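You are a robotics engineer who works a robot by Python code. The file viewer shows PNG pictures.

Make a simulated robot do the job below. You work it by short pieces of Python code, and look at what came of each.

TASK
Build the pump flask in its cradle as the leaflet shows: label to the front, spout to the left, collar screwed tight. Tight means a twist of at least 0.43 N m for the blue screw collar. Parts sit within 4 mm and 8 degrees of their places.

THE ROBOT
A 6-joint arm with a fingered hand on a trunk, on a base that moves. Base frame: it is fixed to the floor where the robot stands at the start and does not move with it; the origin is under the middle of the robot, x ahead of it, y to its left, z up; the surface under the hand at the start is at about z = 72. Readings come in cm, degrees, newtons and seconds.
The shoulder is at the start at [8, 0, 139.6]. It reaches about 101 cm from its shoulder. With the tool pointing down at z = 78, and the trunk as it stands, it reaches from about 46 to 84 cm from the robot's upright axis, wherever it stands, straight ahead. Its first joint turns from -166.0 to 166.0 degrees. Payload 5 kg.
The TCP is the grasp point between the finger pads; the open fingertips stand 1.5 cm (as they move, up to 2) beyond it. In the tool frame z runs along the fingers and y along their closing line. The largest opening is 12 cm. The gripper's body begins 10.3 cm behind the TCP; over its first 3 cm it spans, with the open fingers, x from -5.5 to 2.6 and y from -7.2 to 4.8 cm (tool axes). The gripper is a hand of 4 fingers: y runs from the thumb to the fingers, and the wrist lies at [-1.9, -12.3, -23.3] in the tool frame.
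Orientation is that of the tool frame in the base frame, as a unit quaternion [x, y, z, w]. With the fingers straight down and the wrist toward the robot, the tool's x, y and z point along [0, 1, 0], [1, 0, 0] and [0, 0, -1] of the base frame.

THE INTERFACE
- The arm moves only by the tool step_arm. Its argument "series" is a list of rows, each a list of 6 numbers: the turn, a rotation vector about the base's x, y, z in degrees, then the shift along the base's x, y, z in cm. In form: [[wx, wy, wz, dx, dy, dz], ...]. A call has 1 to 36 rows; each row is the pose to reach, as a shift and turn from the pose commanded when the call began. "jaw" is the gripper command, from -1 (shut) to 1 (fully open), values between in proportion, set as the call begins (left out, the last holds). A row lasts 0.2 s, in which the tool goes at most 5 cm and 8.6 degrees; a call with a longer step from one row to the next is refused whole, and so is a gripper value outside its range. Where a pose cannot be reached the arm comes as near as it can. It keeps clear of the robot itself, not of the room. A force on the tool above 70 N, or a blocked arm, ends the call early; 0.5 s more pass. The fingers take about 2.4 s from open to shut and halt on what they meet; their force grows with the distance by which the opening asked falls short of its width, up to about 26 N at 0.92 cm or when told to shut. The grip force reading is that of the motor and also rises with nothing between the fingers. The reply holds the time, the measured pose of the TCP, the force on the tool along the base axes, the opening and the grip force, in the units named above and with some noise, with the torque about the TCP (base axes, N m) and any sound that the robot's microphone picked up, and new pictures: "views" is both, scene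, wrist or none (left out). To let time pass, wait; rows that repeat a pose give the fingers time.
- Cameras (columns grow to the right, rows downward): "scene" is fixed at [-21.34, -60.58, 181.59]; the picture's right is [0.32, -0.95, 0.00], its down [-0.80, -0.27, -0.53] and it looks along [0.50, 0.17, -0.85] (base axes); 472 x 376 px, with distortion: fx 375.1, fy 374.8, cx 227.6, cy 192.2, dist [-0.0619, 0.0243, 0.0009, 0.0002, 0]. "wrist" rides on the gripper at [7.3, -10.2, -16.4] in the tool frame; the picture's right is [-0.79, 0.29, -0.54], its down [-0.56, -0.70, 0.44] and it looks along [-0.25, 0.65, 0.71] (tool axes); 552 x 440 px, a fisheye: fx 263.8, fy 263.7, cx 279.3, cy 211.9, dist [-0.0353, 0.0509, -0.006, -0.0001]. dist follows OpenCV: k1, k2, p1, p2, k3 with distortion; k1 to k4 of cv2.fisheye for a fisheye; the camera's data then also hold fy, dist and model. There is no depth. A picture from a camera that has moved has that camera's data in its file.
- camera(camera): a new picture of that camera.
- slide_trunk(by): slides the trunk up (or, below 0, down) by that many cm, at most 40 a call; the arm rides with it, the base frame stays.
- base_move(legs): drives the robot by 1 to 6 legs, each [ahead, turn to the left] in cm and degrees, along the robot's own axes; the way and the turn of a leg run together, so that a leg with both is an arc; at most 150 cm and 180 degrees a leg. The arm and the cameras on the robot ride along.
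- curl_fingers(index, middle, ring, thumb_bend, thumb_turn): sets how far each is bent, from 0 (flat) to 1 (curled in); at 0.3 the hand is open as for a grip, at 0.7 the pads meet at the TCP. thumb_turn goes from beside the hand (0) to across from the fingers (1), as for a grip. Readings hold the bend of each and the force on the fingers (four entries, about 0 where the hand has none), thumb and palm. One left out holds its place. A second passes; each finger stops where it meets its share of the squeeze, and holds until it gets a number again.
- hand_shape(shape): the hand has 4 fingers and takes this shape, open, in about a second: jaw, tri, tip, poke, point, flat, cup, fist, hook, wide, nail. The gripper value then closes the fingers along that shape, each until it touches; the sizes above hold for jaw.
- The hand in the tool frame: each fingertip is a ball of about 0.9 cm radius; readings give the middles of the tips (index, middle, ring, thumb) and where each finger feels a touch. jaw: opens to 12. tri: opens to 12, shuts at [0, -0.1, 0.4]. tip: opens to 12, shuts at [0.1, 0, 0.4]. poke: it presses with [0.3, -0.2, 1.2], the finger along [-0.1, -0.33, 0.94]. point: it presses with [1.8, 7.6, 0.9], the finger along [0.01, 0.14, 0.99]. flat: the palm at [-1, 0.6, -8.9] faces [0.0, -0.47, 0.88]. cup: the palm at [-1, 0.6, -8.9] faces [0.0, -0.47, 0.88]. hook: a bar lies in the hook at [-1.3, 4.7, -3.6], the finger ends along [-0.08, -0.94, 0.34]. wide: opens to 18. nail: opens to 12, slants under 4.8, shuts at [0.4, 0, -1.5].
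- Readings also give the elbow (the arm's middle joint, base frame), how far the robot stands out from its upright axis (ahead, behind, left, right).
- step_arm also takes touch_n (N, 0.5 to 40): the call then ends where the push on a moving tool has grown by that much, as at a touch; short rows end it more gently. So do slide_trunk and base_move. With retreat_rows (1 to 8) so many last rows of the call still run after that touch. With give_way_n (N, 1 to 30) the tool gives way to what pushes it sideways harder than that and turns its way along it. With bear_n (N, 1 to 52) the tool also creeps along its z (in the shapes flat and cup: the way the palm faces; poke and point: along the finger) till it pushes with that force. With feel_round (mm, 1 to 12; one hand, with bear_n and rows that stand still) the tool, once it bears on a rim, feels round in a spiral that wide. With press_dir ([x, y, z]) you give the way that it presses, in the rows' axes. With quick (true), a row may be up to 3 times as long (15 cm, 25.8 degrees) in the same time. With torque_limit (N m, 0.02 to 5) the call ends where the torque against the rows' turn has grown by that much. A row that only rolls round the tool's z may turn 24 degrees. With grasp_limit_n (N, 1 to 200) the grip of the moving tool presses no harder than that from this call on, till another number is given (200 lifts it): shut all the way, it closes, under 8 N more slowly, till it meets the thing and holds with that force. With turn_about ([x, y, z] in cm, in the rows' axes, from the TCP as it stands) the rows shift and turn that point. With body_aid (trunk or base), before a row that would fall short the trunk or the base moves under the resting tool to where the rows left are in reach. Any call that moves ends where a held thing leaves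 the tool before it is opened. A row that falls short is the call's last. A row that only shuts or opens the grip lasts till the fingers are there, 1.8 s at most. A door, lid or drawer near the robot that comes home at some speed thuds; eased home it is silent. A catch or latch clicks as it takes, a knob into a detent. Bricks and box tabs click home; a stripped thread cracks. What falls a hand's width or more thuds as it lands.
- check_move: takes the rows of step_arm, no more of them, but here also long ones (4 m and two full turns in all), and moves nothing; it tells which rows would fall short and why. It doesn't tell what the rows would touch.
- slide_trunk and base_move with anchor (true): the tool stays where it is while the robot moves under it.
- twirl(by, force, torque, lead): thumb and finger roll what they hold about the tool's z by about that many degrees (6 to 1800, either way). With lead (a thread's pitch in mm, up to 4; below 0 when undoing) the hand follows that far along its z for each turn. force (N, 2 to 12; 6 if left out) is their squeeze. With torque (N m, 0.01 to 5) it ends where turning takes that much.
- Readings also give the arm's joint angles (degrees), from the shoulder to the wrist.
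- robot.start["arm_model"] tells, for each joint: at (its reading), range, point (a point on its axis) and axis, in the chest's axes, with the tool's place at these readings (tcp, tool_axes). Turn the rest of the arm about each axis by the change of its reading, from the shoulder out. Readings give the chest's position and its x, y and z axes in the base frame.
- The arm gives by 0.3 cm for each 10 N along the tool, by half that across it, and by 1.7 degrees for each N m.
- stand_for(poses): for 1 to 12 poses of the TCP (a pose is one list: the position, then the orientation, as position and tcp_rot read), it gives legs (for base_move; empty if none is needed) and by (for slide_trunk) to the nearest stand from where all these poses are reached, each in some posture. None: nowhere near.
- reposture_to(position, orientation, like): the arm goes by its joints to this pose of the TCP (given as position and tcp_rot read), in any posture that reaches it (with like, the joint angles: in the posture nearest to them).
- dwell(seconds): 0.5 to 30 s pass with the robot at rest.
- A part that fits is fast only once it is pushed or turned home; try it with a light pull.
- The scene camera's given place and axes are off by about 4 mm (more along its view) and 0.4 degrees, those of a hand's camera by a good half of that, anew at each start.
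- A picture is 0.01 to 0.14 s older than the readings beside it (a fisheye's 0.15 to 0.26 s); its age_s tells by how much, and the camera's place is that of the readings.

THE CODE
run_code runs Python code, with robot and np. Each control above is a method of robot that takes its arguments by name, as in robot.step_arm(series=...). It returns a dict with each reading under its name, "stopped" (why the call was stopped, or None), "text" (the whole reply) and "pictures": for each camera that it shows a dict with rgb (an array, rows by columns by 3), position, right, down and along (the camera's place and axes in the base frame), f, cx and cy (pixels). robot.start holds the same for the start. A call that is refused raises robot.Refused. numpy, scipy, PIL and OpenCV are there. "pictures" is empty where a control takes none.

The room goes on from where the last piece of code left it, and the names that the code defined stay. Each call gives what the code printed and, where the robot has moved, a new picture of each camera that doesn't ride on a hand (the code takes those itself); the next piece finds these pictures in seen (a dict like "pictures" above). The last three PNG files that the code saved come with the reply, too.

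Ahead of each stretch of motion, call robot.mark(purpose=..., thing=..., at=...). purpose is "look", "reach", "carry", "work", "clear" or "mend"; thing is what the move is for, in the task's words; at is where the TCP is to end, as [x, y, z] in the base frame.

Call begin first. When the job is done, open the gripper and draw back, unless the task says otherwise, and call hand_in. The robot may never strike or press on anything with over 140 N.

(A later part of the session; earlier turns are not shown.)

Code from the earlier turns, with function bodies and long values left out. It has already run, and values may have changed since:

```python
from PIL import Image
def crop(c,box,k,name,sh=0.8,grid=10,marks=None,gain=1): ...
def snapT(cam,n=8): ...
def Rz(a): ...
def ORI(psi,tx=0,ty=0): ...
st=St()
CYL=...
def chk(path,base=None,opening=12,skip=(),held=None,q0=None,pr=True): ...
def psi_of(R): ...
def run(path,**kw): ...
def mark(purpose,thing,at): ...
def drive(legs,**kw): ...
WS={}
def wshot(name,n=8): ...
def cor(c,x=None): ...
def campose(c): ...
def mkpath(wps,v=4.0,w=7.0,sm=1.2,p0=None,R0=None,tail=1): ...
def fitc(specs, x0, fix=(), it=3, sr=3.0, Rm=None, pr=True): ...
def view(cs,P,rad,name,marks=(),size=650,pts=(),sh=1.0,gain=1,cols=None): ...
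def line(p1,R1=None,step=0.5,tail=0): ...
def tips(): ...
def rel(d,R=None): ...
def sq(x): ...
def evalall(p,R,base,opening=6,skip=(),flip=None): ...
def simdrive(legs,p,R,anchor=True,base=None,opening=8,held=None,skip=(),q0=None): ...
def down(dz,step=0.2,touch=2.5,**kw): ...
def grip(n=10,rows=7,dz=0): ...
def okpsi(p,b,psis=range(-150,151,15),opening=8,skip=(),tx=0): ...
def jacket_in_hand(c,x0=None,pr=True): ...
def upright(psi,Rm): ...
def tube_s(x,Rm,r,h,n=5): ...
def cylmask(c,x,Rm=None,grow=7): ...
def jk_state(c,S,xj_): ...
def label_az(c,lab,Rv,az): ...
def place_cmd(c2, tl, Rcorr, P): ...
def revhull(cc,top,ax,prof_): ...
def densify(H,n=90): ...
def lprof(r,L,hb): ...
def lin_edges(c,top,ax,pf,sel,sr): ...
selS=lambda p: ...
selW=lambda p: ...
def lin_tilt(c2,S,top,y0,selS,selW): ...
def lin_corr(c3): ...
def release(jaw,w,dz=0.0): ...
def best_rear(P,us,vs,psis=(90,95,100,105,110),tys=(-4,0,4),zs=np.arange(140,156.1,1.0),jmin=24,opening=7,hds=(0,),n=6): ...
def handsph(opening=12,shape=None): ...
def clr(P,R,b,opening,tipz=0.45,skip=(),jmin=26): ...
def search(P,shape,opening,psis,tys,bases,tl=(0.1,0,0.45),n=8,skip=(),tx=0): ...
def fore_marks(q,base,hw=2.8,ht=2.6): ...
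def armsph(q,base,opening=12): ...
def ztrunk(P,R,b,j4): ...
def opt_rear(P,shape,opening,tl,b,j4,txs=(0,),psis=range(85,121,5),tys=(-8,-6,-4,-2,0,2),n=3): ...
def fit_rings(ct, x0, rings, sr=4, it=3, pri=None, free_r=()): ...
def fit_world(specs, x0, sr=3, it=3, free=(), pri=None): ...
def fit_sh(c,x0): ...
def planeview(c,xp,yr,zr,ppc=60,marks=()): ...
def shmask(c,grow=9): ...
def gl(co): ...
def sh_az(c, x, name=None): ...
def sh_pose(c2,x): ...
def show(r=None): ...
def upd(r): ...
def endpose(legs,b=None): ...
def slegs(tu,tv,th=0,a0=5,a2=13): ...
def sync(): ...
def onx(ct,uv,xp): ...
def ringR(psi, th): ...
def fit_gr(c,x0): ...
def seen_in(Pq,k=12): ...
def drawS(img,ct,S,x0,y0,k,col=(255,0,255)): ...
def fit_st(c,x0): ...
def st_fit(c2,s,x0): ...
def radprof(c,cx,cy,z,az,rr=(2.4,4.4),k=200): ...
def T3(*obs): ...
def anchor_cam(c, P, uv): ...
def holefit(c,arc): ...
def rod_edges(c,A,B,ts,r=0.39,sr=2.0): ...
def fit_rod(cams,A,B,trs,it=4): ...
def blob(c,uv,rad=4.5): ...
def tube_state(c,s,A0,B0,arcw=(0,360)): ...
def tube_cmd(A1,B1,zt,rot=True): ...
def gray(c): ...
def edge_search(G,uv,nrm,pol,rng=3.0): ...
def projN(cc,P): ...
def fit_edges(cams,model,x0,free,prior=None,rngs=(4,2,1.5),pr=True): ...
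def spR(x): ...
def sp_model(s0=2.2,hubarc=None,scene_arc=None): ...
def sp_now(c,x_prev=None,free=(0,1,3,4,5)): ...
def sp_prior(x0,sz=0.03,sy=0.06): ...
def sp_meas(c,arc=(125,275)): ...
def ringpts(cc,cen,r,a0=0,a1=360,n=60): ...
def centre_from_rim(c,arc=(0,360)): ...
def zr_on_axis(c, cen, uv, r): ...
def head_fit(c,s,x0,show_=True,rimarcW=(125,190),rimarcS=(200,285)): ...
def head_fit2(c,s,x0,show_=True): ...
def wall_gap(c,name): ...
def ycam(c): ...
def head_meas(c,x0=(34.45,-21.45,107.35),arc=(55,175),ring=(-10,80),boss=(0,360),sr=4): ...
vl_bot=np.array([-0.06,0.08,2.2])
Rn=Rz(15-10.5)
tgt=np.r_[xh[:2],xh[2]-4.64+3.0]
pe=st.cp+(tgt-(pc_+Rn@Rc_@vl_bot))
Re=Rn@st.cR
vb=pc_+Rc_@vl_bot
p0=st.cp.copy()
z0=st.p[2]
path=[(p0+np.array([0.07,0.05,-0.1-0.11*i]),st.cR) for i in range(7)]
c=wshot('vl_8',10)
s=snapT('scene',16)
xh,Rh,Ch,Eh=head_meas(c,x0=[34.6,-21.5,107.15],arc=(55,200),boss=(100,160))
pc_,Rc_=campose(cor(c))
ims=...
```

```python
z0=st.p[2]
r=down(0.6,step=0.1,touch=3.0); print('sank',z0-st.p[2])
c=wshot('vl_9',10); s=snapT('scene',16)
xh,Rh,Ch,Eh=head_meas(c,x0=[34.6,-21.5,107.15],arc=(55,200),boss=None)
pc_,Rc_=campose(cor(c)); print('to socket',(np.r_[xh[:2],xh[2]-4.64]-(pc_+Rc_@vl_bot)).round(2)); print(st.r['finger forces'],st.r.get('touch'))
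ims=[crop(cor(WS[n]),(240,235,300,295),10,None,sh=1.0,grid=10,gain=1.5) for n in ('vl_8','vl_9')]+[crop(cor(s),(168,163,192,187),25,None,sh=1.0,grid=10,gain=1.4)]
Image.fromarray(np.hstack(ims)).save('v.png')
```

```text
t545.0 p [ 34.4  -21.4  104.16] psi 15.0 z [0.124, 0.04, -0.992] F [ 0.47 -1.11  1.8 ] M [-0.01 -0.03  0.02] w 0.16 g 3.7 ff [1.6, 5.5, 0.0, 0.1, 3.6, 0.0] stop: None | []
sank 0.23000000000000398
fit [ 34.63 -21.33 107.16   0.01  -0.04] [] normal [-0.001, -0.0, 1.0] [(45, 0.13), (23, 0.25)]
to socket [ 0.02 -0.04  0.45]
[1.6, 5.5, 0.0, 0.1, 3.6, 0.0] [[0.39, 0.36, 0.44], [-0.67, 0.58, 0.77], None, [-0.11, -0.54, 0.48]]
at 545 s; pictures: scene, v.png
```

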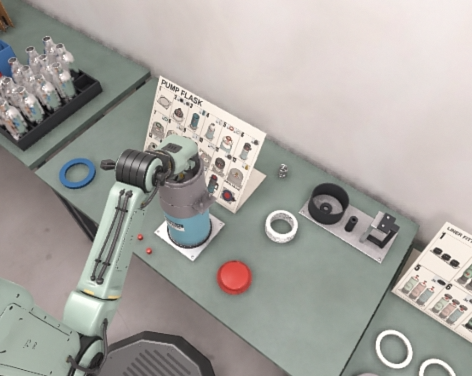

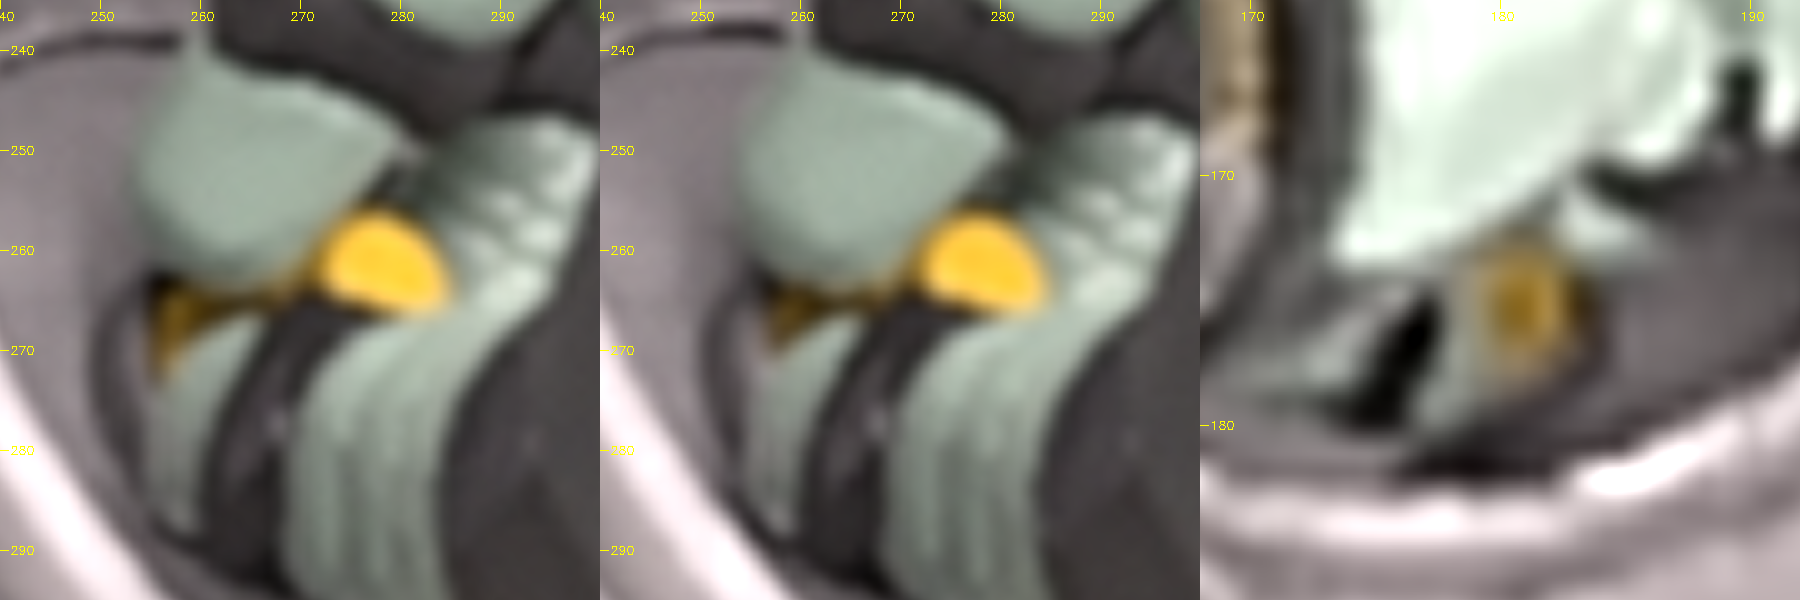

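```python
mark('clear','valve',[34.3,-21.4,106.3])
run([rel([0,0,0.1])]*3,jaw=-0.76); print(st.r['gripper_width'],st.r['finger forces'])
run(line(st.cp+np.array([0,0,2.3]),step=0.5,tail=3))
c=wshot('vl_10',10); s=snapT('scene',16)
xh,Rh,Ch,Eh=head_meas(c,x0=[34.6,-21.4,107.15],arc=(55,200),boss=(60,200))
cc=cor(c); zb=xh[2]-5.23
view([c,s],np.array([34.5,-21.5,103]),3,'v.png',size=750,pts=[(c,ringpts(cc,[xh[0],xh[1],zb+2.2],0.52,n=24)),(c,ringpts(cc,[xh[0],xh[1],zb+0.3],0.85,n=24))],gain=1.5); T=tips()
```

```text
t546.6 p [ 34.5  -21.43 104.06] psi 15.0 z [0.122, 0.041, -0.992] F [-0.31  0.63 -0.6 ] M [-0.02 -0.02 -0.01] w 1.33 g 0.0 ff [0.1, 0.1, 0.0, 0.1, 0.0, 0.0] stop: None | []
1.33 [0.1, 0.1, 0.0, 0.1, 0.0, 0.0]
t548.3 p [ 34.41 -21.52 106.15] psi 15.0 z [0.122, 0.041, -0.992] F [ 0.57  0.19 -0.5 ] M [0.01 0.01 0.01] w 1.32 g 0.1 ff [0.0, 0.0, 0.0, 0.1, 0.0, 0.0] stop: None | []
fit [ 34.68 -21.4  107.17   0.06  -0.04] [] normal [-0.001, -0.001, 1.0] [(48, 0.24), (47, 0.27), (30, 0.12)]
tips tool [[1.11, 1.56, 0.56], [-1.1, 1.57, 0.5], [-3.26, -0.88, -6.69], [0.05, -1.69, 0.35]]
tips world [[35.73, -20.0, 105.91], [36.3, -22.14, 105.96], [33.63, -25.14, 112.76], [32.86, -21.87, 105.69]]
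at 548 s; pictures: scene, v.png
```

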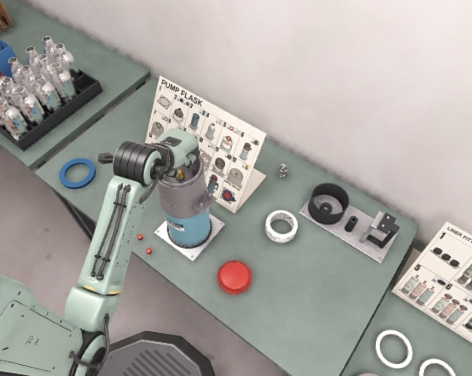

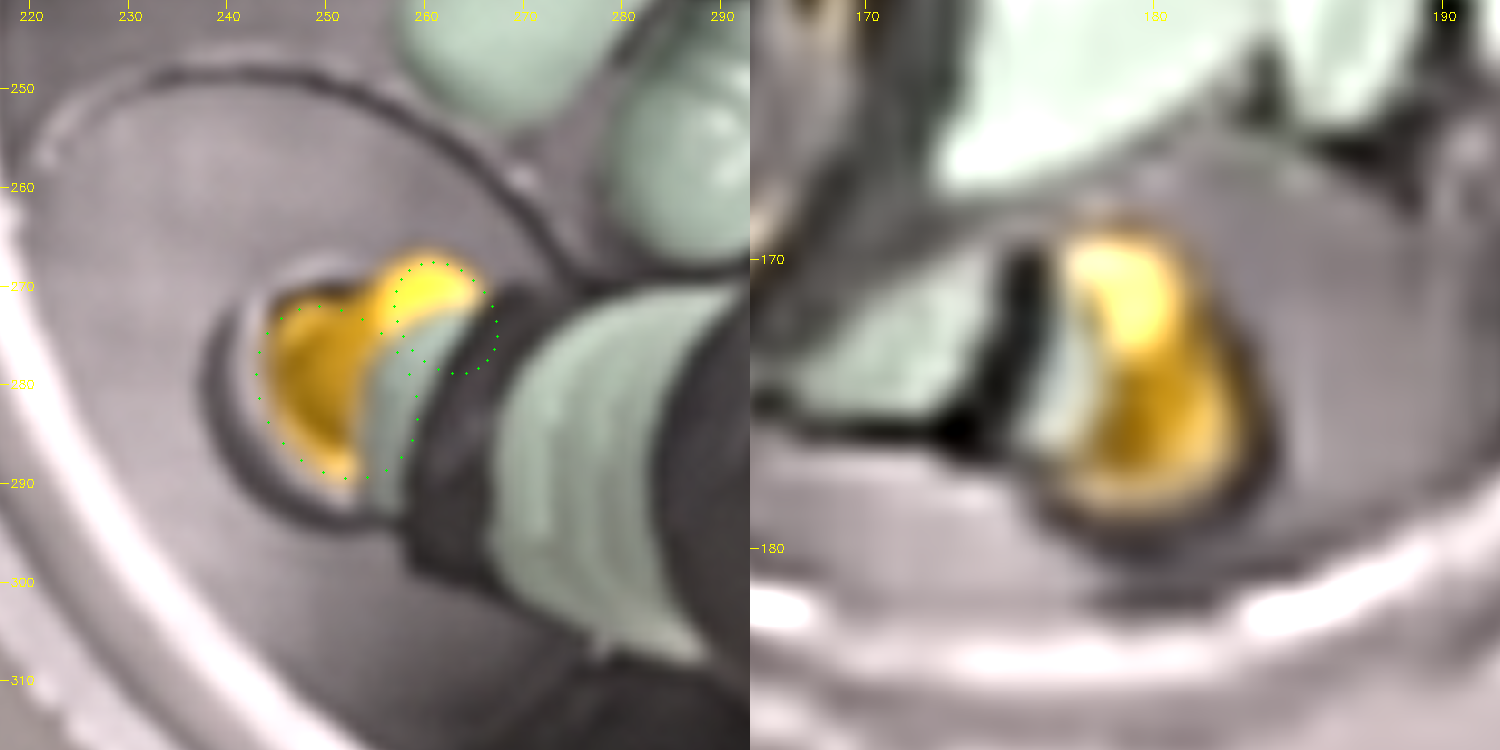

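```python
pc_,Rc_=campose(cor(c)); th=pc_+Rc_@np.array([0.1,-0.4,0.3]); d=np.r_[xh[:2]+[-0.1,0.05]-th[:2],0]; print(d)
mark('work','valve',st.p+d+[0,0,-0.6])
run(line(st.cp+d,step=0.2,tail=1),jaw=-1,grasp_limit_n=15)
r=down(1.3,step=0.15,touch=5); T=tips(); print(st.r.get('touch'))
```

```text
[0.6  0.15 0.  ]
t549.8 p [ 35.01 -21.35 106.24] psi 15.0 z [0.122, 0.041, -0.992] F [-0.22 -0.28  1.  ] M [0.02 0.01 0.  ] w 0.01 g 15.0 ff [0.0, 0.0, 0.0, 0.0, 0.0, 0.0] stop: None | []
t551.7 p [ 34.94 -21.26 105.74] psi 15.0 z [0.122, 0.041, -0.992] F [1.36 0.65 0.  ] M [0.02 0.03 0.03] w 0.01 g 14.8 ff [0.1, 0.0, 0.0, 0.1, 0.0, 0.0] stop: stopped in row 7: the force on the tool changed by as much as was asked; the commanded pose now lies on the row's line, as far along as the tool got | []
tips tool [[1.21, 0.38, 0.36], [-1.19, 0.31, 0.41], [-3.35, -0.47, -7.83], [-0.03, -0.51, 0.24]]
tips world [[35.02, -19.98, 105.49], [35.58, -22.32, 105.42], [34.38, -24.94, 113.47], [34.47, -21.41, 105.49]]
None
at 552 s; pictures: scene
```

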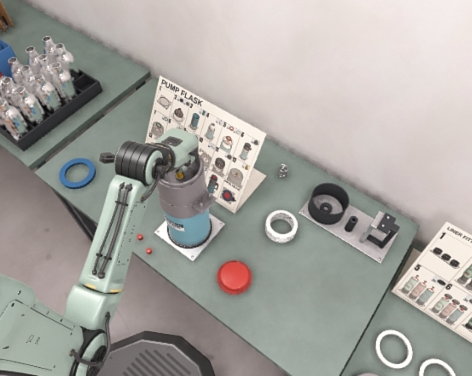

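```python
Ls=seen_in(np.array([70.7,-33.4,74.]),14); print(Ls)
names=['pad_c','pad_h','L2b','vl_1','vl_3','ln_c']
view([WS[n] for n in names],np.array([70.7,-33.4,74.]),3.5,'v.png',size=500,cols=3,gain=1.1,marks=[[70.7,-33.4,72],[70.7,-33.4,75.7]])
```

```text
[(14, 'pad_c3', 75, 160), (16, 'pad_c', 76, 167), (16, 'pad_g', 76, 164), (16, 'pad_l', 77, 162), (17, 'vl_2', 64, -175), (17, 'vl_3', 64, -175), (18, 'pad_g2', 75, 144), (19, 'pad_g3', 77, 151), (20, 'vl_1', 67, -176), (23, 'pad_h', 77, -158), (31, 'pad_h0', 80, -158), (38, 'L2', 30, 163), (38, 'L2b', 30, 163), (42, 'ln_c', 64, -138)]
at 552 s; pictures: v.png
```

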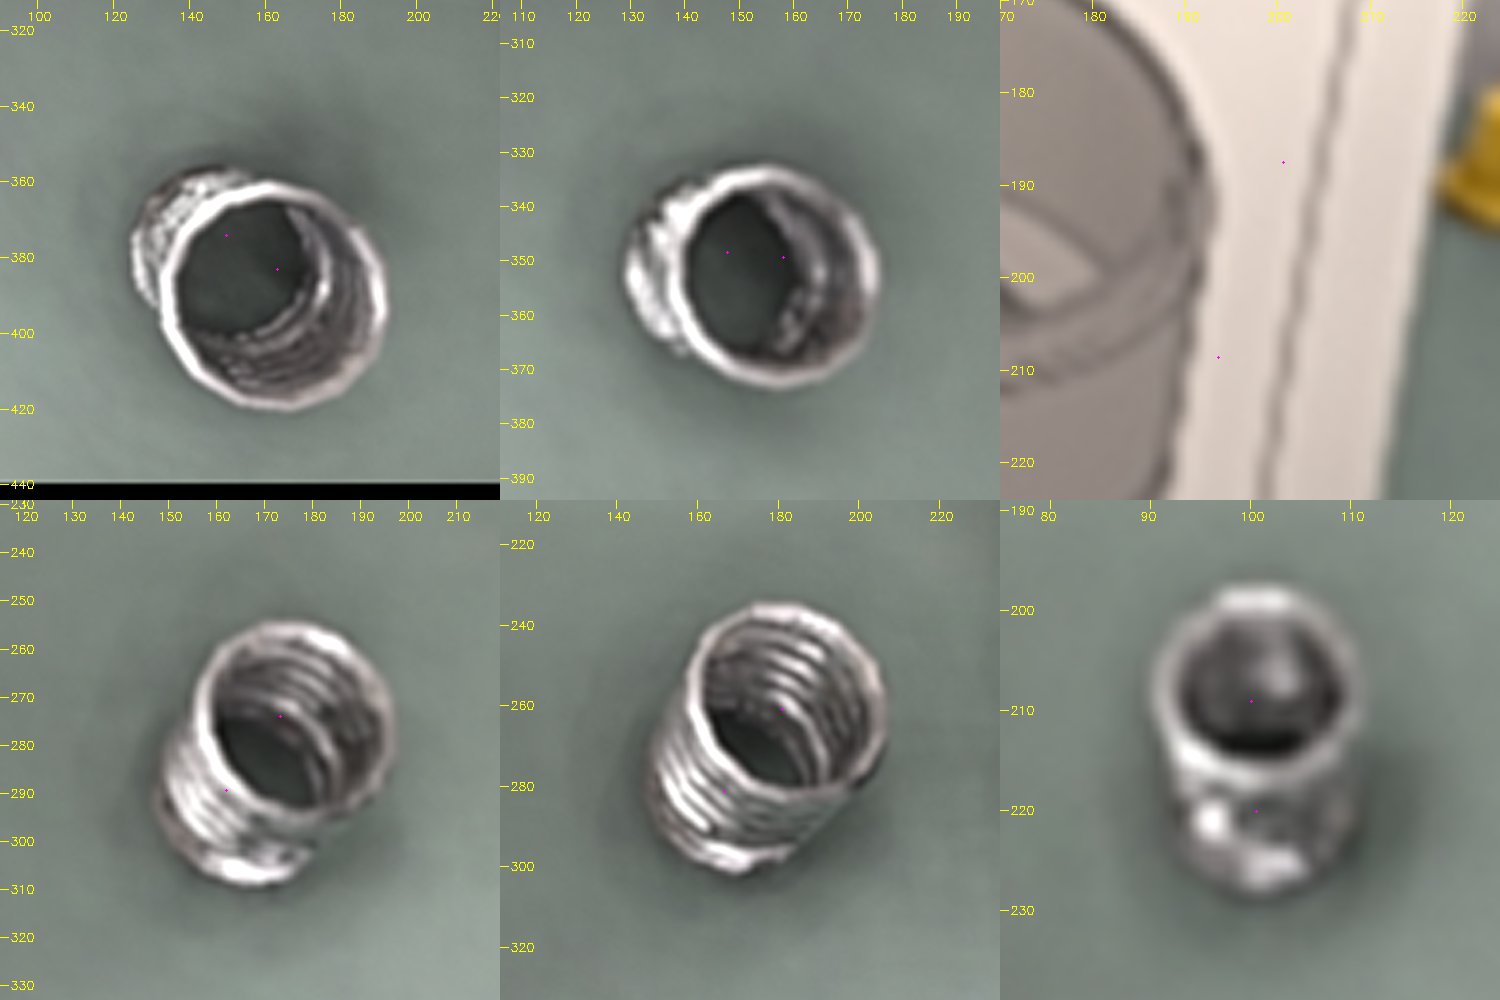

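```python
xt,_=fitc([(WS['vl_1'],'r+',(0,360)),(WS['vl_3'],'r+',(0,360)),(WS['pad_c'],'r+',(0,360)),(WS['pad_h'],'r+',(0,360))],[70.75,-33.45,75.8,1.42],sr=3)
for n in ('vl_1','vl_3','pad_c','pad_h'):
    xa,_=fitc([(WS[n],'r+',(0,360))],[70.75,-33.45,75.8,1.42],fix=(3,),sr=3,pr=False) 
    xb_,_=fitc([(WS[n],'e-',(110,250))],[70.75,-33.45,72.12,1.55],fix=(2,3),sr=3,pr=False)
    xc,_=fitc([(WS[n],'r+',(0,360))],[xb_[0],xb_[1],75.8,1.42],fix=(0,1),sr=3,pr=False)
    print(n,xa.round(2),xb_.round(2),xc.round(2))
bnear=endpose([[31,0]]); bn=np.r_[bnear,st.base[3]]; print(bn)
for ps in (35,45,55,65,75):
    for tx in (0,-4):
        print(ps,tx,evalall(np.array([70.75,-33.45,75.9]),ORI(ps,tx),bn,4.5,('spring','valve'))[:1], okpsi([34.5,-21.5,105],st.base,[ps],3,('flask','spout'),tx))
```

```text
circle [70.759, -33.377, 75.924, 1.4] [(28, 0.81), (90, 0.22), (27, 0.81), (17, 0.89)]
vl_1 [ 70.83 -33.62  75.7    1.42] [ 70.8  -33.63  72.12   1.55] [ 70.8  -33.63  75.75   1.42]
vl_3 [ 70.87 -33.37  75.73   1.42] [ 70.87 -33.38  72.12   1.55] [ 70.87 -33.38  75.74   1.42]
pad_c [ 70.65 -33.43  75.73   1.42] [ 70.85 -33.87  72.12   1.55] [ 70.85 -33.87  75.54   1.45]
pad_h [ 70.66 -33.74  75.87   1.42] [ 70.86 -33.86  72.12   1.55] [ 70.86 -33.86  75.5    1.36]
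[ 13.78 -37.49  -0.8  155.82]
35 0 [{'q': array([  6.,  10.,   0.,  57.,  36., -43., -63.]), 'arm': 6.2, 'ak': 'flask', 'hand': 1.3, 'hk': 'leaflet', 'col': 6.8, 'jm': 55}] [35]
35 -4 [{'q': array([  7.,   9.,   0.,  56.,  43., -41., -70.]), 'arm': 6.2, 'ak': 'flask', 'hand': 2.1, 'hk': 'leaflet', 'col': 6.7, 'jm': 54}] [35]
45 0 [{'q': array([  7.,  13.,   0.,  52.,  40., -48., -76.]), 'arm': 7.0, 'ak': 'flask', 'hand': 3.4, 'hk': 'leaflet', 'col': 7.0, 'jm': 50}] [45]
45 -4 [{'q': array([  9.,  12.,   0.,  51.,  47., -48., -82.]), 'arm': 7.1, 'ak': 'flask', 'hand': 4.3, 'hk': 'leaflet', 'col': 6.9, 'jm': 49}] [45]
55 0 [{'q': array([  8.,  17.,   0.,  46.,  42., -54., -87.]), 'arm': 8.4, 'ak': 'flask', 'hand': 4.7, 'hk': 'leafbase', 'col': 7.2, 'jm': 44}] [55]
55 -4 [{'q': array([ 10.,  17.,   0.,  45.,  48., -53., -93.]), 'arm': 8.7, 'ak': 'flask', 'hand': 4.8, 'hk': 'leafbase', 'col': 7.2, 'jm': 43}] [55]
65 0 [{'q': array([  9.,  22.,   0.,  39.,  43., -58., -98.]), 'arm': 10.4, 'ak': 'wall', 'hand': 4.2, 'hk': 'leafbase', 'col': 7.5, 'jm': 37}] [65]
65 -4 [{'q': array([  11.,   22.,    0.,   35.,   49.,  -58., -104.]), 'arm': 10.9, 'ak': 'wall', 'hand': 4.4, 'hk': 'leafbase', 'col': 7.6, 'jm': 33}] [65]
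75 0 [{'q': array([   9.,   28.,    0.,   27.,   44.,  -60., -109.]), 'arm': 8.1, 'ak': 'wall', 'hand': 3.8, 'hk': 'leafbase', 'col': 7.9, 'jm': 25}] [75]
75 -4 [] [75]
at 552 s; pictures: none, as the robot has not moved
```

```python
CYL.pop('valve',None); CYL['spring']=[70.8,-33.45,1.6,75.9]
Rs=ORI(45,-2)
path=mkpath([(st.cp+[-0.2,0,4.0],st.cR,1.8),(np.array([35,-25,112.5]),ORI(24,-5),3),(np.array([38,-35.5,113.]),Rs,3)],v=3.5,tail=0)
o=chk(path,opening=1)
b2,q2,p2,R2=simdrive([[31,0]],path[-1][0],Rs,anchor=False,opening=4.5,q0=o['q'])
path2=mkpath([(np.array([70.5,-35.5,98.]),Rs,4),(np.array([70.8,-33.6,84.]),Rs,3),(np.array([70.8,-33.45,79.]),Rs,1.5)],v=4,tail=3,p0=p2,R0=R2)
chk(path2,base=b2,opening=4.5,q0=q2)
```

```text
rows 12 bad [] col 5.7 maxdq 7.8 qend [  12.   12.    0.  119.   33. -104.  -42.] 
   [(('hand', 'flask'), (-0.9, 2)), (('hand', 'spout'), (6.5, 0)), (('hand', 'bracket'), (7.3, 0)), (('arm', 'flask'), (18.1, 0)), (('hand', 'leaflet'), (24.8, 0))]
end [ 13.8 -37.5  -0.8 155.8] tcp [ 69.  -35.9 113. ] psi 45 bad 0 col 6.9 legs 5.4 mj 0 q [  12.   12.    0.  119.   33. -104.  -42.] [(('hand', 'wall'), 7.0), (('arm', 'flask'), 7.4), (('hand', 'flask'), 7.4), (('arm', 'bracket'), 12.7)]
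rows 19 bad [] col 6.4 maxdq 5.4 qend [  8.  10.   0.  62.  39. -53. -73.] 
   [(('hand', 'spring'), (2.1, 15)), (('hand', 'leaflet'), (4.3, 18)), (('hand', 'wall'), (5.2, 18)), (('hand', 'table'), (5.6, 15)), (('arm', 'flask'), (6.2, 10))]
at 552 s; pictures: none, as the robot has not moved
```

```python
mark('clear','valve',[35,-25,112.5])
run(path[:5]); 
mark('reach','spring',[70.8,-33.45,75.9])
run(path[5:],jaw=-0.25)
c=wshot('vl_done',8)
drive([[31,0]])
path2=mkpath([(np.array([70.5,-35.5,98.]),Rs,4),(np.array([70.8,-33.6,84.]),Rs,3),(np.array([70.8,-33.45,79.]),Rs,1.5)],v=4,tail=3)
o=chk(path2,opening=4.5)
if not o['bad'] and o['worst'][0][1][0]>1.5:
    run(path2)
    c2=wshot('sg_0',10); T=tips()
    view([c2],np.array([70.8,-33.45,75]),4,'v2.png',size=700,marks=[[70.8,-33.45,75.74]])
view([c],np.array([34.5,-21.4,103]),6,'v.png',size=700,marks=[[34.57,-21.41,104.15]])
```

```text
t553.0 p [ 35.11 -23.34 110.59] psi 19.6 z [0.11, 0.042, -0.993] F [ 0.59 -0.86  0.2 ] M [ 0.05 -0.02 -0.01] w 0.01 g 15.0 ff [0.1, 0.0, 0.1, 0.0, 0.0, 0.1] stop: None | []
t554.7 p [ 37.98 -35.65 113.03] psi 44.9 z [0.023, 0.027, -0.999] F [ 0.5  -0.26  0.2 ] M [-0.02  0.02  0.  ] w 4.35 g 0.0 ff [0.0, 0.1, 0.1, 0.0, 0.0, 0.0] stop: None | []
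t557.1 p [ 68.46 -36.4  113.06] psi 44.3 z [0.023, 0.025, -0.999] F [ 0.35  0.85 -0.2 ] M [-0.01 -0.03 -0.01] w 4.35 g 0.0 ff [0.0, 0.0, 0.0, 0.0, 0.1, 0.1] stop: None | []
base [ 13.35 -37.5   -1.1  155.76]
rows 19 bad [] col 6.5 maxdq 5.4 qend [  8.  10.   0.  61.  39. -53. -73.] 
   [(('hand', 'spring'), (2.1, 15)), (('hand', 'leaflet'), (4.3, 18)), (('hand', 'wall'), (5.2, 18)), (('hand', 'table'), (5.6, 15)), (('arm', 'flask'), (6.2, 9))]
t560.9 p [ 71.08 -33.44  78.8 ] psi 45.0 z [0.025, 0.025, -0.999] F [ 1.16 -0.67 -0.1 ] M [-0.01 -0.   -0.01] w 4.35 g 0.1 ff [0.0, 0.0, 0.0, 0.1, 0.0, 0.0] stop: None | []
tips tool [[1.08, 3.17, 0.53], [-1.08, 3.14, 0.47], [-3.24, -0.85, -6.55], [0.07, -3.29, 0.4]]
tips world [[72.51, -30.34, 78.4], [74.02, -31.89, 78.46], [72.55, -36.42, 85.33], [68.66, -35.63, 78.3]]
at 561 s; pictures: scene, v2.png, v.png
```

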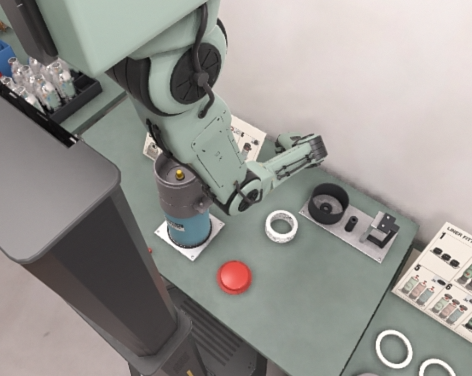

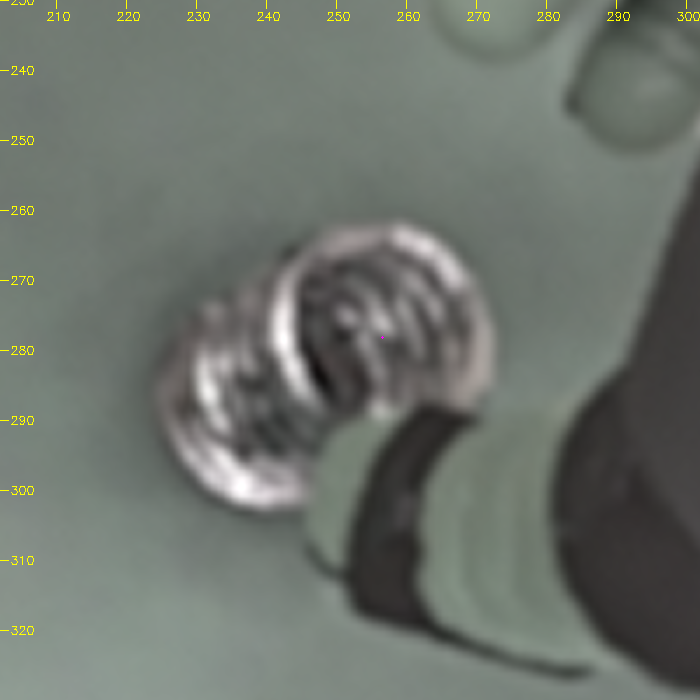

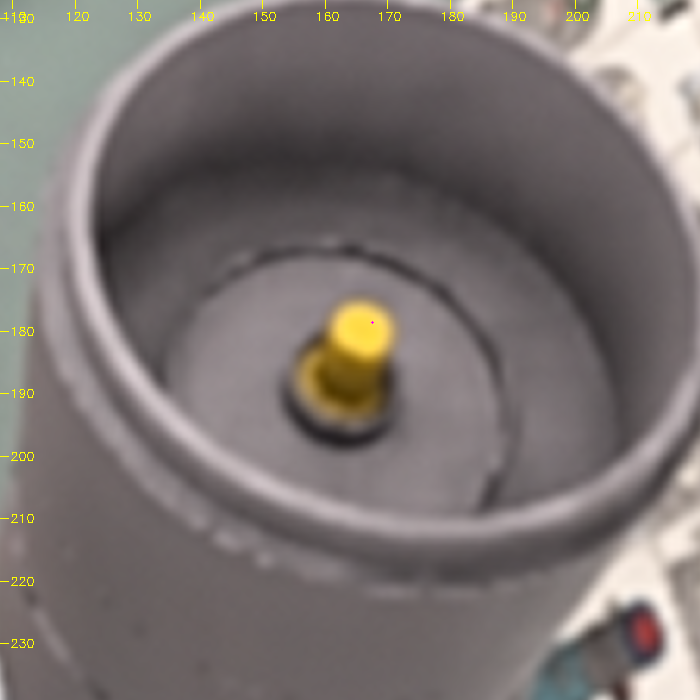

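```python
c=c2; pc_,Rc_=campose(cor(c))
xt,Et=fitc([(c,'r+',(-50,190))],[70.8,-33.45,75.74,1.42],fix=(2,3),sr=3)
xb_,Eb=fitc([(c,'e-',(120,240))],[70.8,-33.45,72.12,1.55],fix=(2,3),sr=3)
cen_=(xt[:2]+xb_[:2])/2
d=np.r_[cen_,75.35]-(pc_+Rc_@np.array([0,0.15,0.45])); print(d)
p0=st.cp.copy()
r=run(mkpath([(p0+[d[0],d[1],-1.3],st.cR,0.7),(p0+d,st.cR,0.6)],v=0.7,tail=1,sm=0.5),touch_n=2.5)
if not r['stopped']:
    grip(5,rows=6)
c=wshot('sg_1',10); pc_,Rc_=campose(cor(c))
view([c],np.array([70.8,-33.45,75]),4,'v.png',size=800,marks=[[70.8,-33.45,75.74]],gain=1.2)
```

```text
circle [70.853, -33.452, 75.74, 1.42] [(60, 0.25)]
circle [70.862, -33.387, 72.12, 1.55] [(22, 0.12)]
[-0.13 -0.17 -3.16]
t562.8 p [ 70.87 -33.62  75.65] psi 45.0 z [0.025, 0.025, -0.999] F [-0.06  0.82  0.2 ] M [0.04 0.01 0.02] w 4.35 g 0.0 ff [0.1, 0.0, 0.0, 0.0, 0.0, 0.1] stop: None | []
t564.8 p [ 70.87 -33.62  75.66] psi 45.0 z [0.025, 0.025, -0.999] F [-1.02 -0.44  0.2 ] M [-0.01 -0.    0.01] w 2.42 g 4.4 ff [1.5, 2.2, 0.1, 0.0, 3.8, 0.0] stop: None | []
tips tool [[1.21, 2.14, 0.45], [-1.13, 2.31, 0.52], [-3.35, -0.7, -7.23], [-0.03, -2.25, 0.35]]
tips world [[71.47, -31.24, 75.37], [73.24, -32.78, 75.3], [72.5, -36.67, 82.94], [69.24, -35.22, 75.31]]
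touch [[0.67, 1.47, 0.47], [-0.77, 1.62, 0.51], None, [-0.08, -1.39, 0.43]] meanF [-0.02, -0.06, -0.07]
at 565 s; pictures: scene, v.png
```

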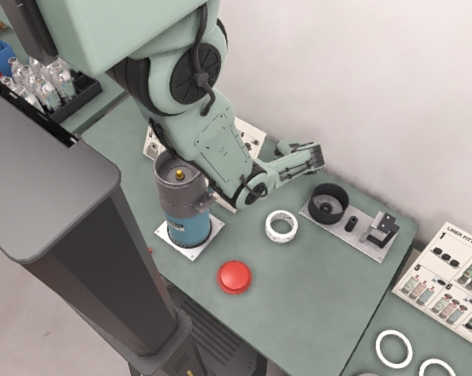

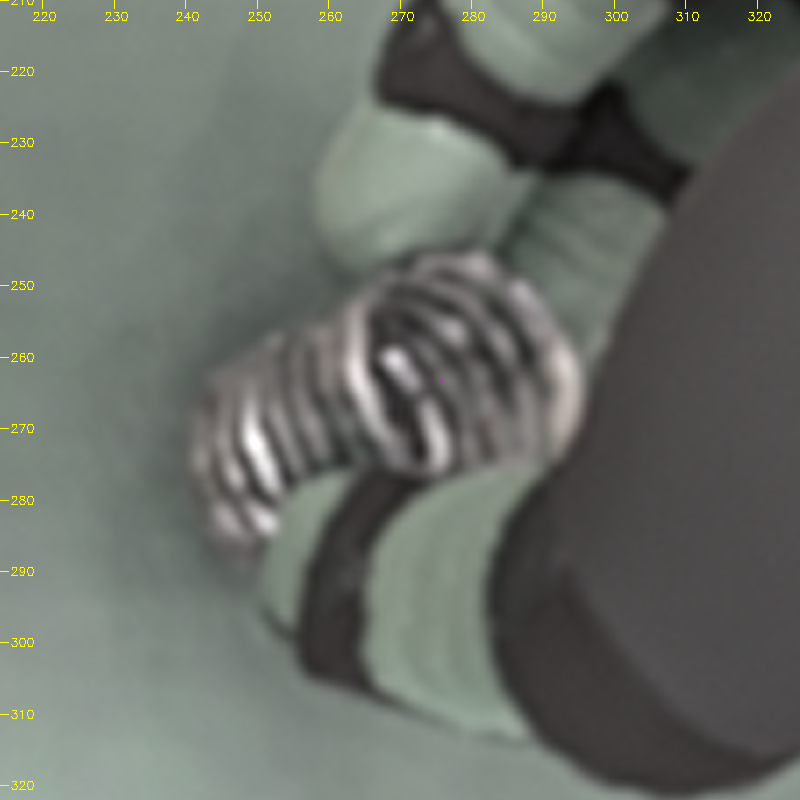

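```python
xt,Et=fitc([(c,'r+',(-50,180))],[70.95,-33.45,75.74,1.42],fix=(2,3),sr=3)
xb_,Eb=fitc([(c,'e-',(120,190))],[xt[0],xt[1],72.12,1.55],fix=(2,3),sr=3)
sg_top=Rc_.T@(xt[:3]-pc_); sg_ax=Rc_.T@np.array([0,0,1.]); print(sg_top.round(2),(Rc_.T@(xb_[:3]-pc_)).round(2),sg_ax.round(3))
mark('carry','spring',[34.5,-21.4,105.8])
Rs=st.cR.copy()
path=mkpath([(st.cp+[0,0,3],Rs,1.2),(np.array([70.8,-34,86.]),Rs,3.5),(np.array([70,-36,101.]),Rz(-8)@Rs),(np.array([67,-36,115.]),Rz(-22)@Rs)],v=4,tail=0)
held=[[0,0.15,z,1.6] for z in (0.5,2.5)]
o=chk(path,opening=2.5,skip=('spring',),held=held)
simdrive([[-31,0]],path[-1][0],path[-1][1],anchor=False,opening=2.5,q0=o['q'],held=held,skip=('spring',))
run(path); c=wshot('sg_2',8); print(st.r.get('touch'))
ims=[crop(cor(WS[n]),(230,230,310,310),8,None,sh=1.0,grid=10,gain=1.1) for n in ('sg_1','sg_2')]
Image.fromarray(np.hstack(ims)).save('v.png')
```

```text
circle [71.136, -33.482, 75.74, 1.42] [(55, 0.3)]
circle [71.126, -33.723, 72.12, 1.55] [(14, 0.43)]
[-0.2   0.51  0.22] [-0.35  0.21  3.84] [-0.    0.03 -1.  ]
rows 16 bad [] col 6.3 maxdq 7.8 qend [   8.    7.    0.  130.   20. -102.  -22.] 
   [(('held', 'table'), (-0.1, 0)), (('hand', 'table'), (2.6, 0)), (('held', 'leafbase'), (3.9, 0)), (('hand', 'leaflet'), (4.0, 0)), (('hand', 'leafbase'), (4.8, 0))]
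end [-17.5 -36.9  -1.1 155.7] tcp [ 36.  -35.4 115. ] psi 23 bad 0 col 6.5 legs 6.0 mj 0 q [   8.    7.    0.  130.   20. -102.  -22.] [(('arm', 'flask'), 6.6), (('held', 'flask'), 7.4), (('hand', 'flask'), 8.4), (('hand', 'wall'), 11.3)]
t568.4 p [ 67.25 -36.15 114.72] psi 23.4 z [0.031, 0.01, -0.999] F [ 1.17 -0.36 -0.8 ] M [0.02 0.03 0.01] w 2.44 g 4.7 ff [1.8, 3.2, 0.0, 0.0, 4.4, 0.0] stop: None | []
[[0.68, 1.49, 0.36], [-0.93, 1.48, 0.4], None, [-0.13, -1.39, 0.49]]
at 568 s; pictures: scene, v.png
```

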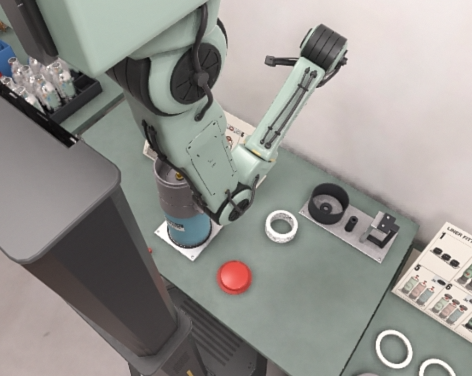

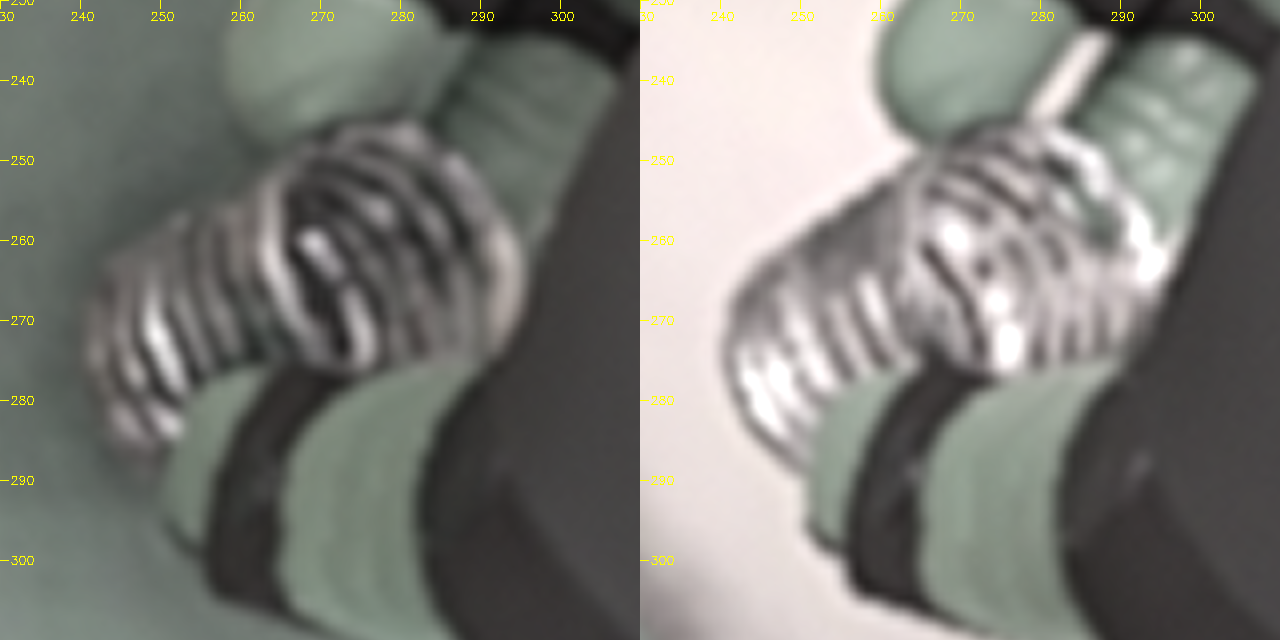

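```python
cc=cor(c); pc_,Rc_=campose(cc); bw=pc_+Rc_@np.array([-0.2,0.38,3.84]); tw=pc_+Rc_@sg_top
azc=np.degrees(np.arctan2(*(cc['position'][:2]-bw[:2])[::-1])); print(azc)
xb_,Eb=fitc([(c,'e+',(azc-85,azc+40))],[*bw,1.55],fix=(2,3),sr=2.5); print((Rc_.T@(xb_[:3]-pc_)).round(2))
xb2,Eb2=fitc([(c,'e+',(azc-85,azc+40))],[*bw,1.55],fix=(2,),sr=2.5); print((Rc_.T@(xb2[:3]-pc_)).round(2))
view([c],bw+[0,0,1.5],3.2,'v.png',size=800,pts=[(c,Eb[0][1]),(c,ringpts(cc,tw,1.42,n=30))])
```

```text
168.88443460871895
circle [67.484, -36.035, 111.186, 1.55] [(32, 0.22)]
[-0.1   0.24  3.84]
circle [67.378, -35.948, 111.186, 1.434] [(32, 0.12)]
[0.03 0.18 3.83]
at 568 s; pictures: v.png
```

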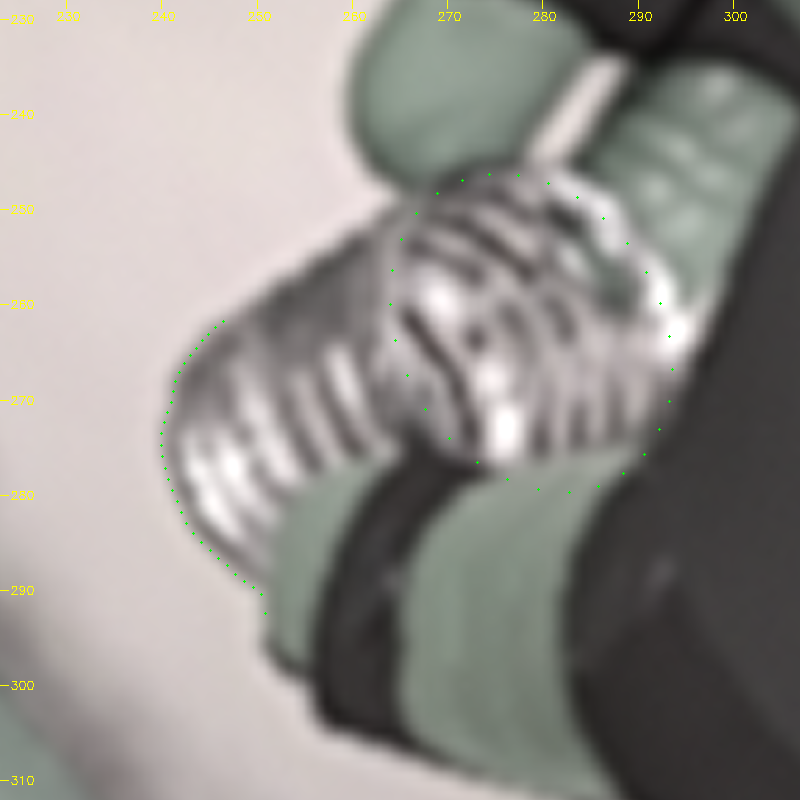

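```python
sg_bot=np.array([-0.14,0.30,3.96])
drive([[-31,0]])
c=wshot('sg_3',8); xh,Rh,Ch,Eh=head_meas(c,x0=[34.57,-21.41,107.17],arc=(0,360),ring=(-60,120),boss=(150,300))
pc_,Rc_=campose(cor(c)); Rn=Rz(15-psi_of(st.cR))
tgt=np.r_[xh[:2],xh[2]-4.64+2.6]; pe=st.cp+(tgt-(pc_+Rn@Rc_@sg_bot)); Re=Rn@st.cR
path=mkpath([(np.r_[pe[:2]+[0.2,-1.0],113.8],Re,3),(pe+[0,0,1.5],Re,1.5),(pe,Re,0.8)],v=3,tail=3); o=chk(path,opening=2.5,skip=('spout',),held=held)
if not o['bad']:
    run(path)
    c=wshot('sg_4',10); s=snapT('scene',12)
    xh,Rh,Ch,Eh=head_meas(c,x0=xh[:3],arc=(55,200),boss=(110,220))
    pc_,Rc_=campose(cor(c)); sb=pc_+Rc_@sg_bot; print('to boss',(np.r_[xh[:2],xh[2]-4.64]-sb).round(2))
    view([c,s],np.array([34.5,-21.5,105]),6,'v.png',size=750,pts=Eh+[(c,ringpts(cor(c),sb+[0,0,0.12],1.55,n=30))],gain=1.2)
```

```text
t570.5 p [ 36.03 -35.43 114.95] psi 22.9 z [0.035, 0.015, -0.999] F [-0.03  0.41 -0.3 ] M [-0.06 -0.02 -0.04] w 2.43 g 5.0 ff [1.4, 3.6, 0.0, 0.0, 4.9, 0.0] stop: None | []
base [-17.89 -36.91  -1.3  155.71]
fit [ 33.79 -21.4  107.43   0.04  -0.07] [] normal [-0.001, -0.001, 1.0] [(117, 0.13), (49, 0.26), (60, 0.13)]
rows 16 bad [] col 6.0 maxdq 5.3 qend [-20.  -1.   0. 127.  -2. -87.   3.] 
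   [(('held', 'flask'), (-1.6, 10)), (('hand', 'flask'), (0.4, 12)), (('held', 'bracket'), (7.8, 15)), (('hand', 'bracket'), (10.0, 12)), (('arm', 'flask'), (20.7, 15))]
t573.8 p [ 33.67 -21.41 109.  ] psi 15.2 z [0.04, 0.015, -0.999] F [ 0.51  0.38 -0.9 ] M [ 0.01 -0.01  0.  ] w 2.39 g 5.0 ff [2.4, 2.8, 0.1, 0.1, 4.5, 0.0] stop: None | []
fit [ 33.65 -21.14 107.5    0.01  -0.02] [] normal [-0.0, -0.0, 1.0] [(37, 0.13), (37, 0.12), (14, 1.01)]
to boss [-0.26  0.22 -2.32]
at 574 s; pictures: scene, v.png
```

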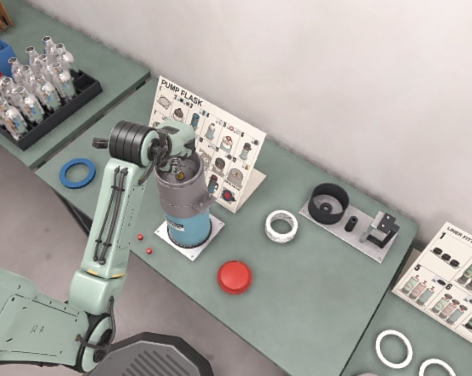

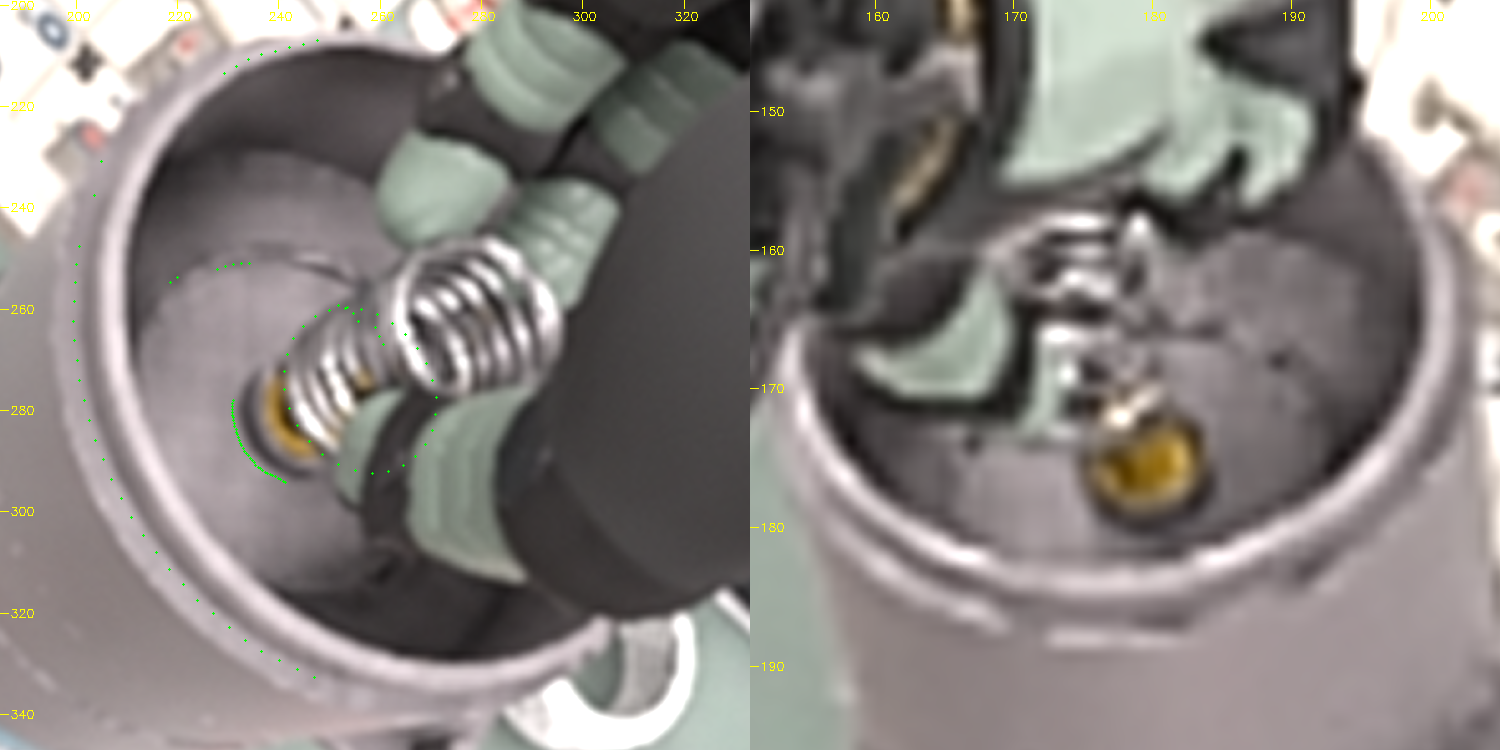

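```python
xh,Rh,Ch,Eh=head_meas(c,x0=[34.5,-21.5,107.2],arc=(55,250),boss=(110,220))
xh,Rh,Ch,Eh=head_meas(c,x0=xh[:3],arc=(55,250),boss=(110,220),sr=2)
pc_,Rc_=campose(cor(c)); sb=pc_+Rc_@sg_bot; print('to boss',(np.r_[xh[:2],xh[2]-4.64]-sb).round(2))
xt,Et=fitc([(c,'r+',(-50,180))],[*(pc_+Rc_@sg_top),1.42],fix=(2,3),sr=2.5); print((Rc_.T@(xt[:3]-pc_)).round(2),sg_top.round(2))
view([c,s],np.array([34.5,-21.5,105]),6,'v.png',size=750,pts=Eh+Et+[(c,ringpts(cor(c),sb+[0,0,0.12],1.55,n=30))],gain=1.2)
```

```text
fit [ 34.46 -21.41 107.29  -0.02  -0.05] [] normal [-0.001, 0.0, 1.0] [(65, 0.14), (35, 0.89), (24, 0.25)]
fit [ 34.46 -21.41 107.3   -0.02  -0.04] [] normal [-0.001, 0.0, 1.0] [(65, 0.13), (35, 0.88), (24, 0.25)]
to boss [ 0.55 -0.05 -2.51]
circle [33.961, -21.439, 108.915, 1.42] [(58, 0.34)]
[-0.22  0.48  0.22] [-0.2   0.51  0.22]
at 574 s; pictures: v.png
```

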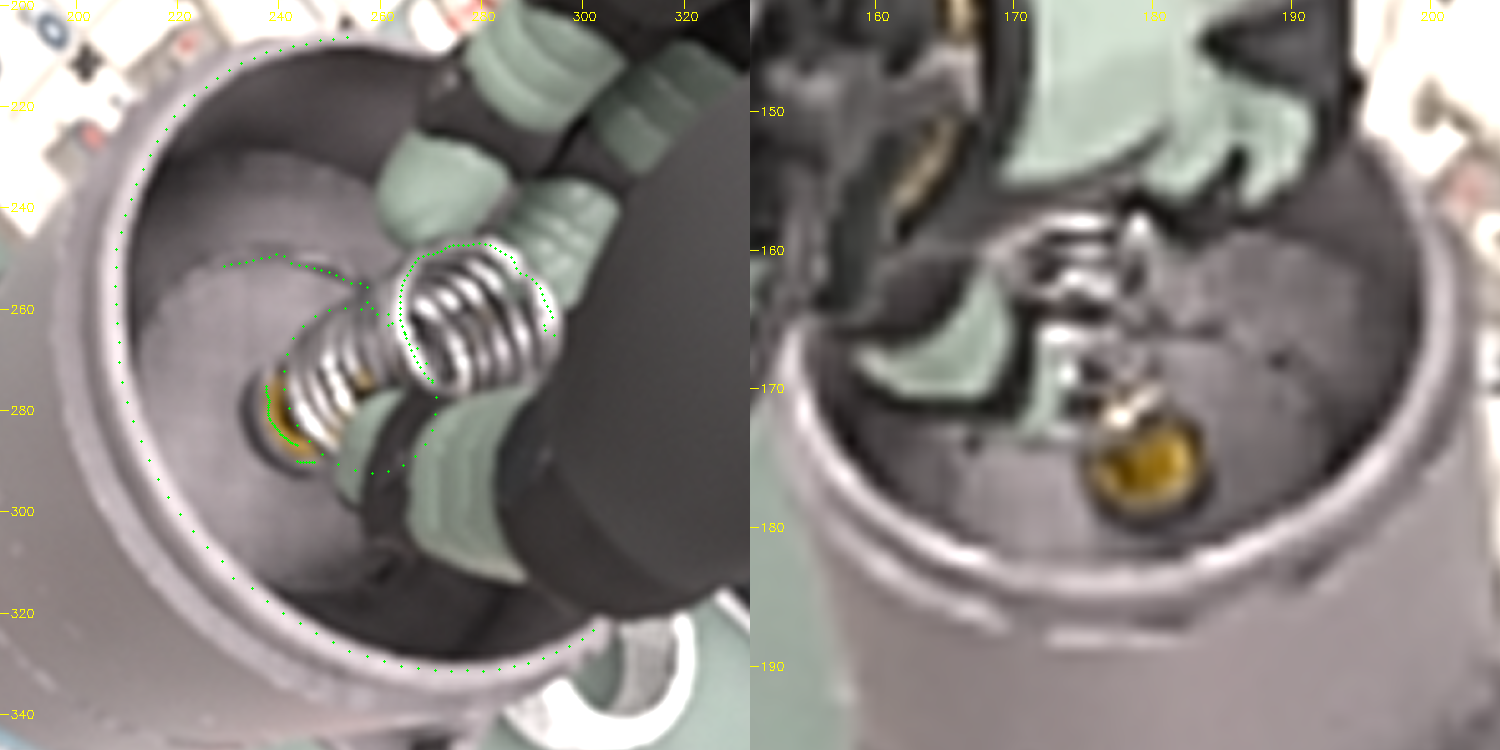

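```python
s=snapT('scene',30)
xs_,Es_=fitc([(s,'r+',(150,330))],[34.45,-21.45,xh[2],5.73],fix=(2,3),sr=2)
off=xs_[:3]-xh[:3]; print('scene-wrist',off.round(2))
tw=pc_+Rc_@sg_top
P=np.vstack([ringpts(cor(s),tw+off,1.42,n=30),ringpts(cor(s),sb+off+[0,0,0.12],1.5,n=30),ringpts(cor(s),xs_[:3]-[0,0,4.64],1.08,n=24)])
view([s],np.array([34.3,-21.5,105.8]),3.2,'v.png',size=900,pts=[(s,P)],gain=1.1)
```

```text
circle [34.499, -21.502, 107.301, 5.73] [(45, 0.11)]
scene-wrist [ 0.04 -0.09  0.  ]
at 574 s; pictures: v.png
```

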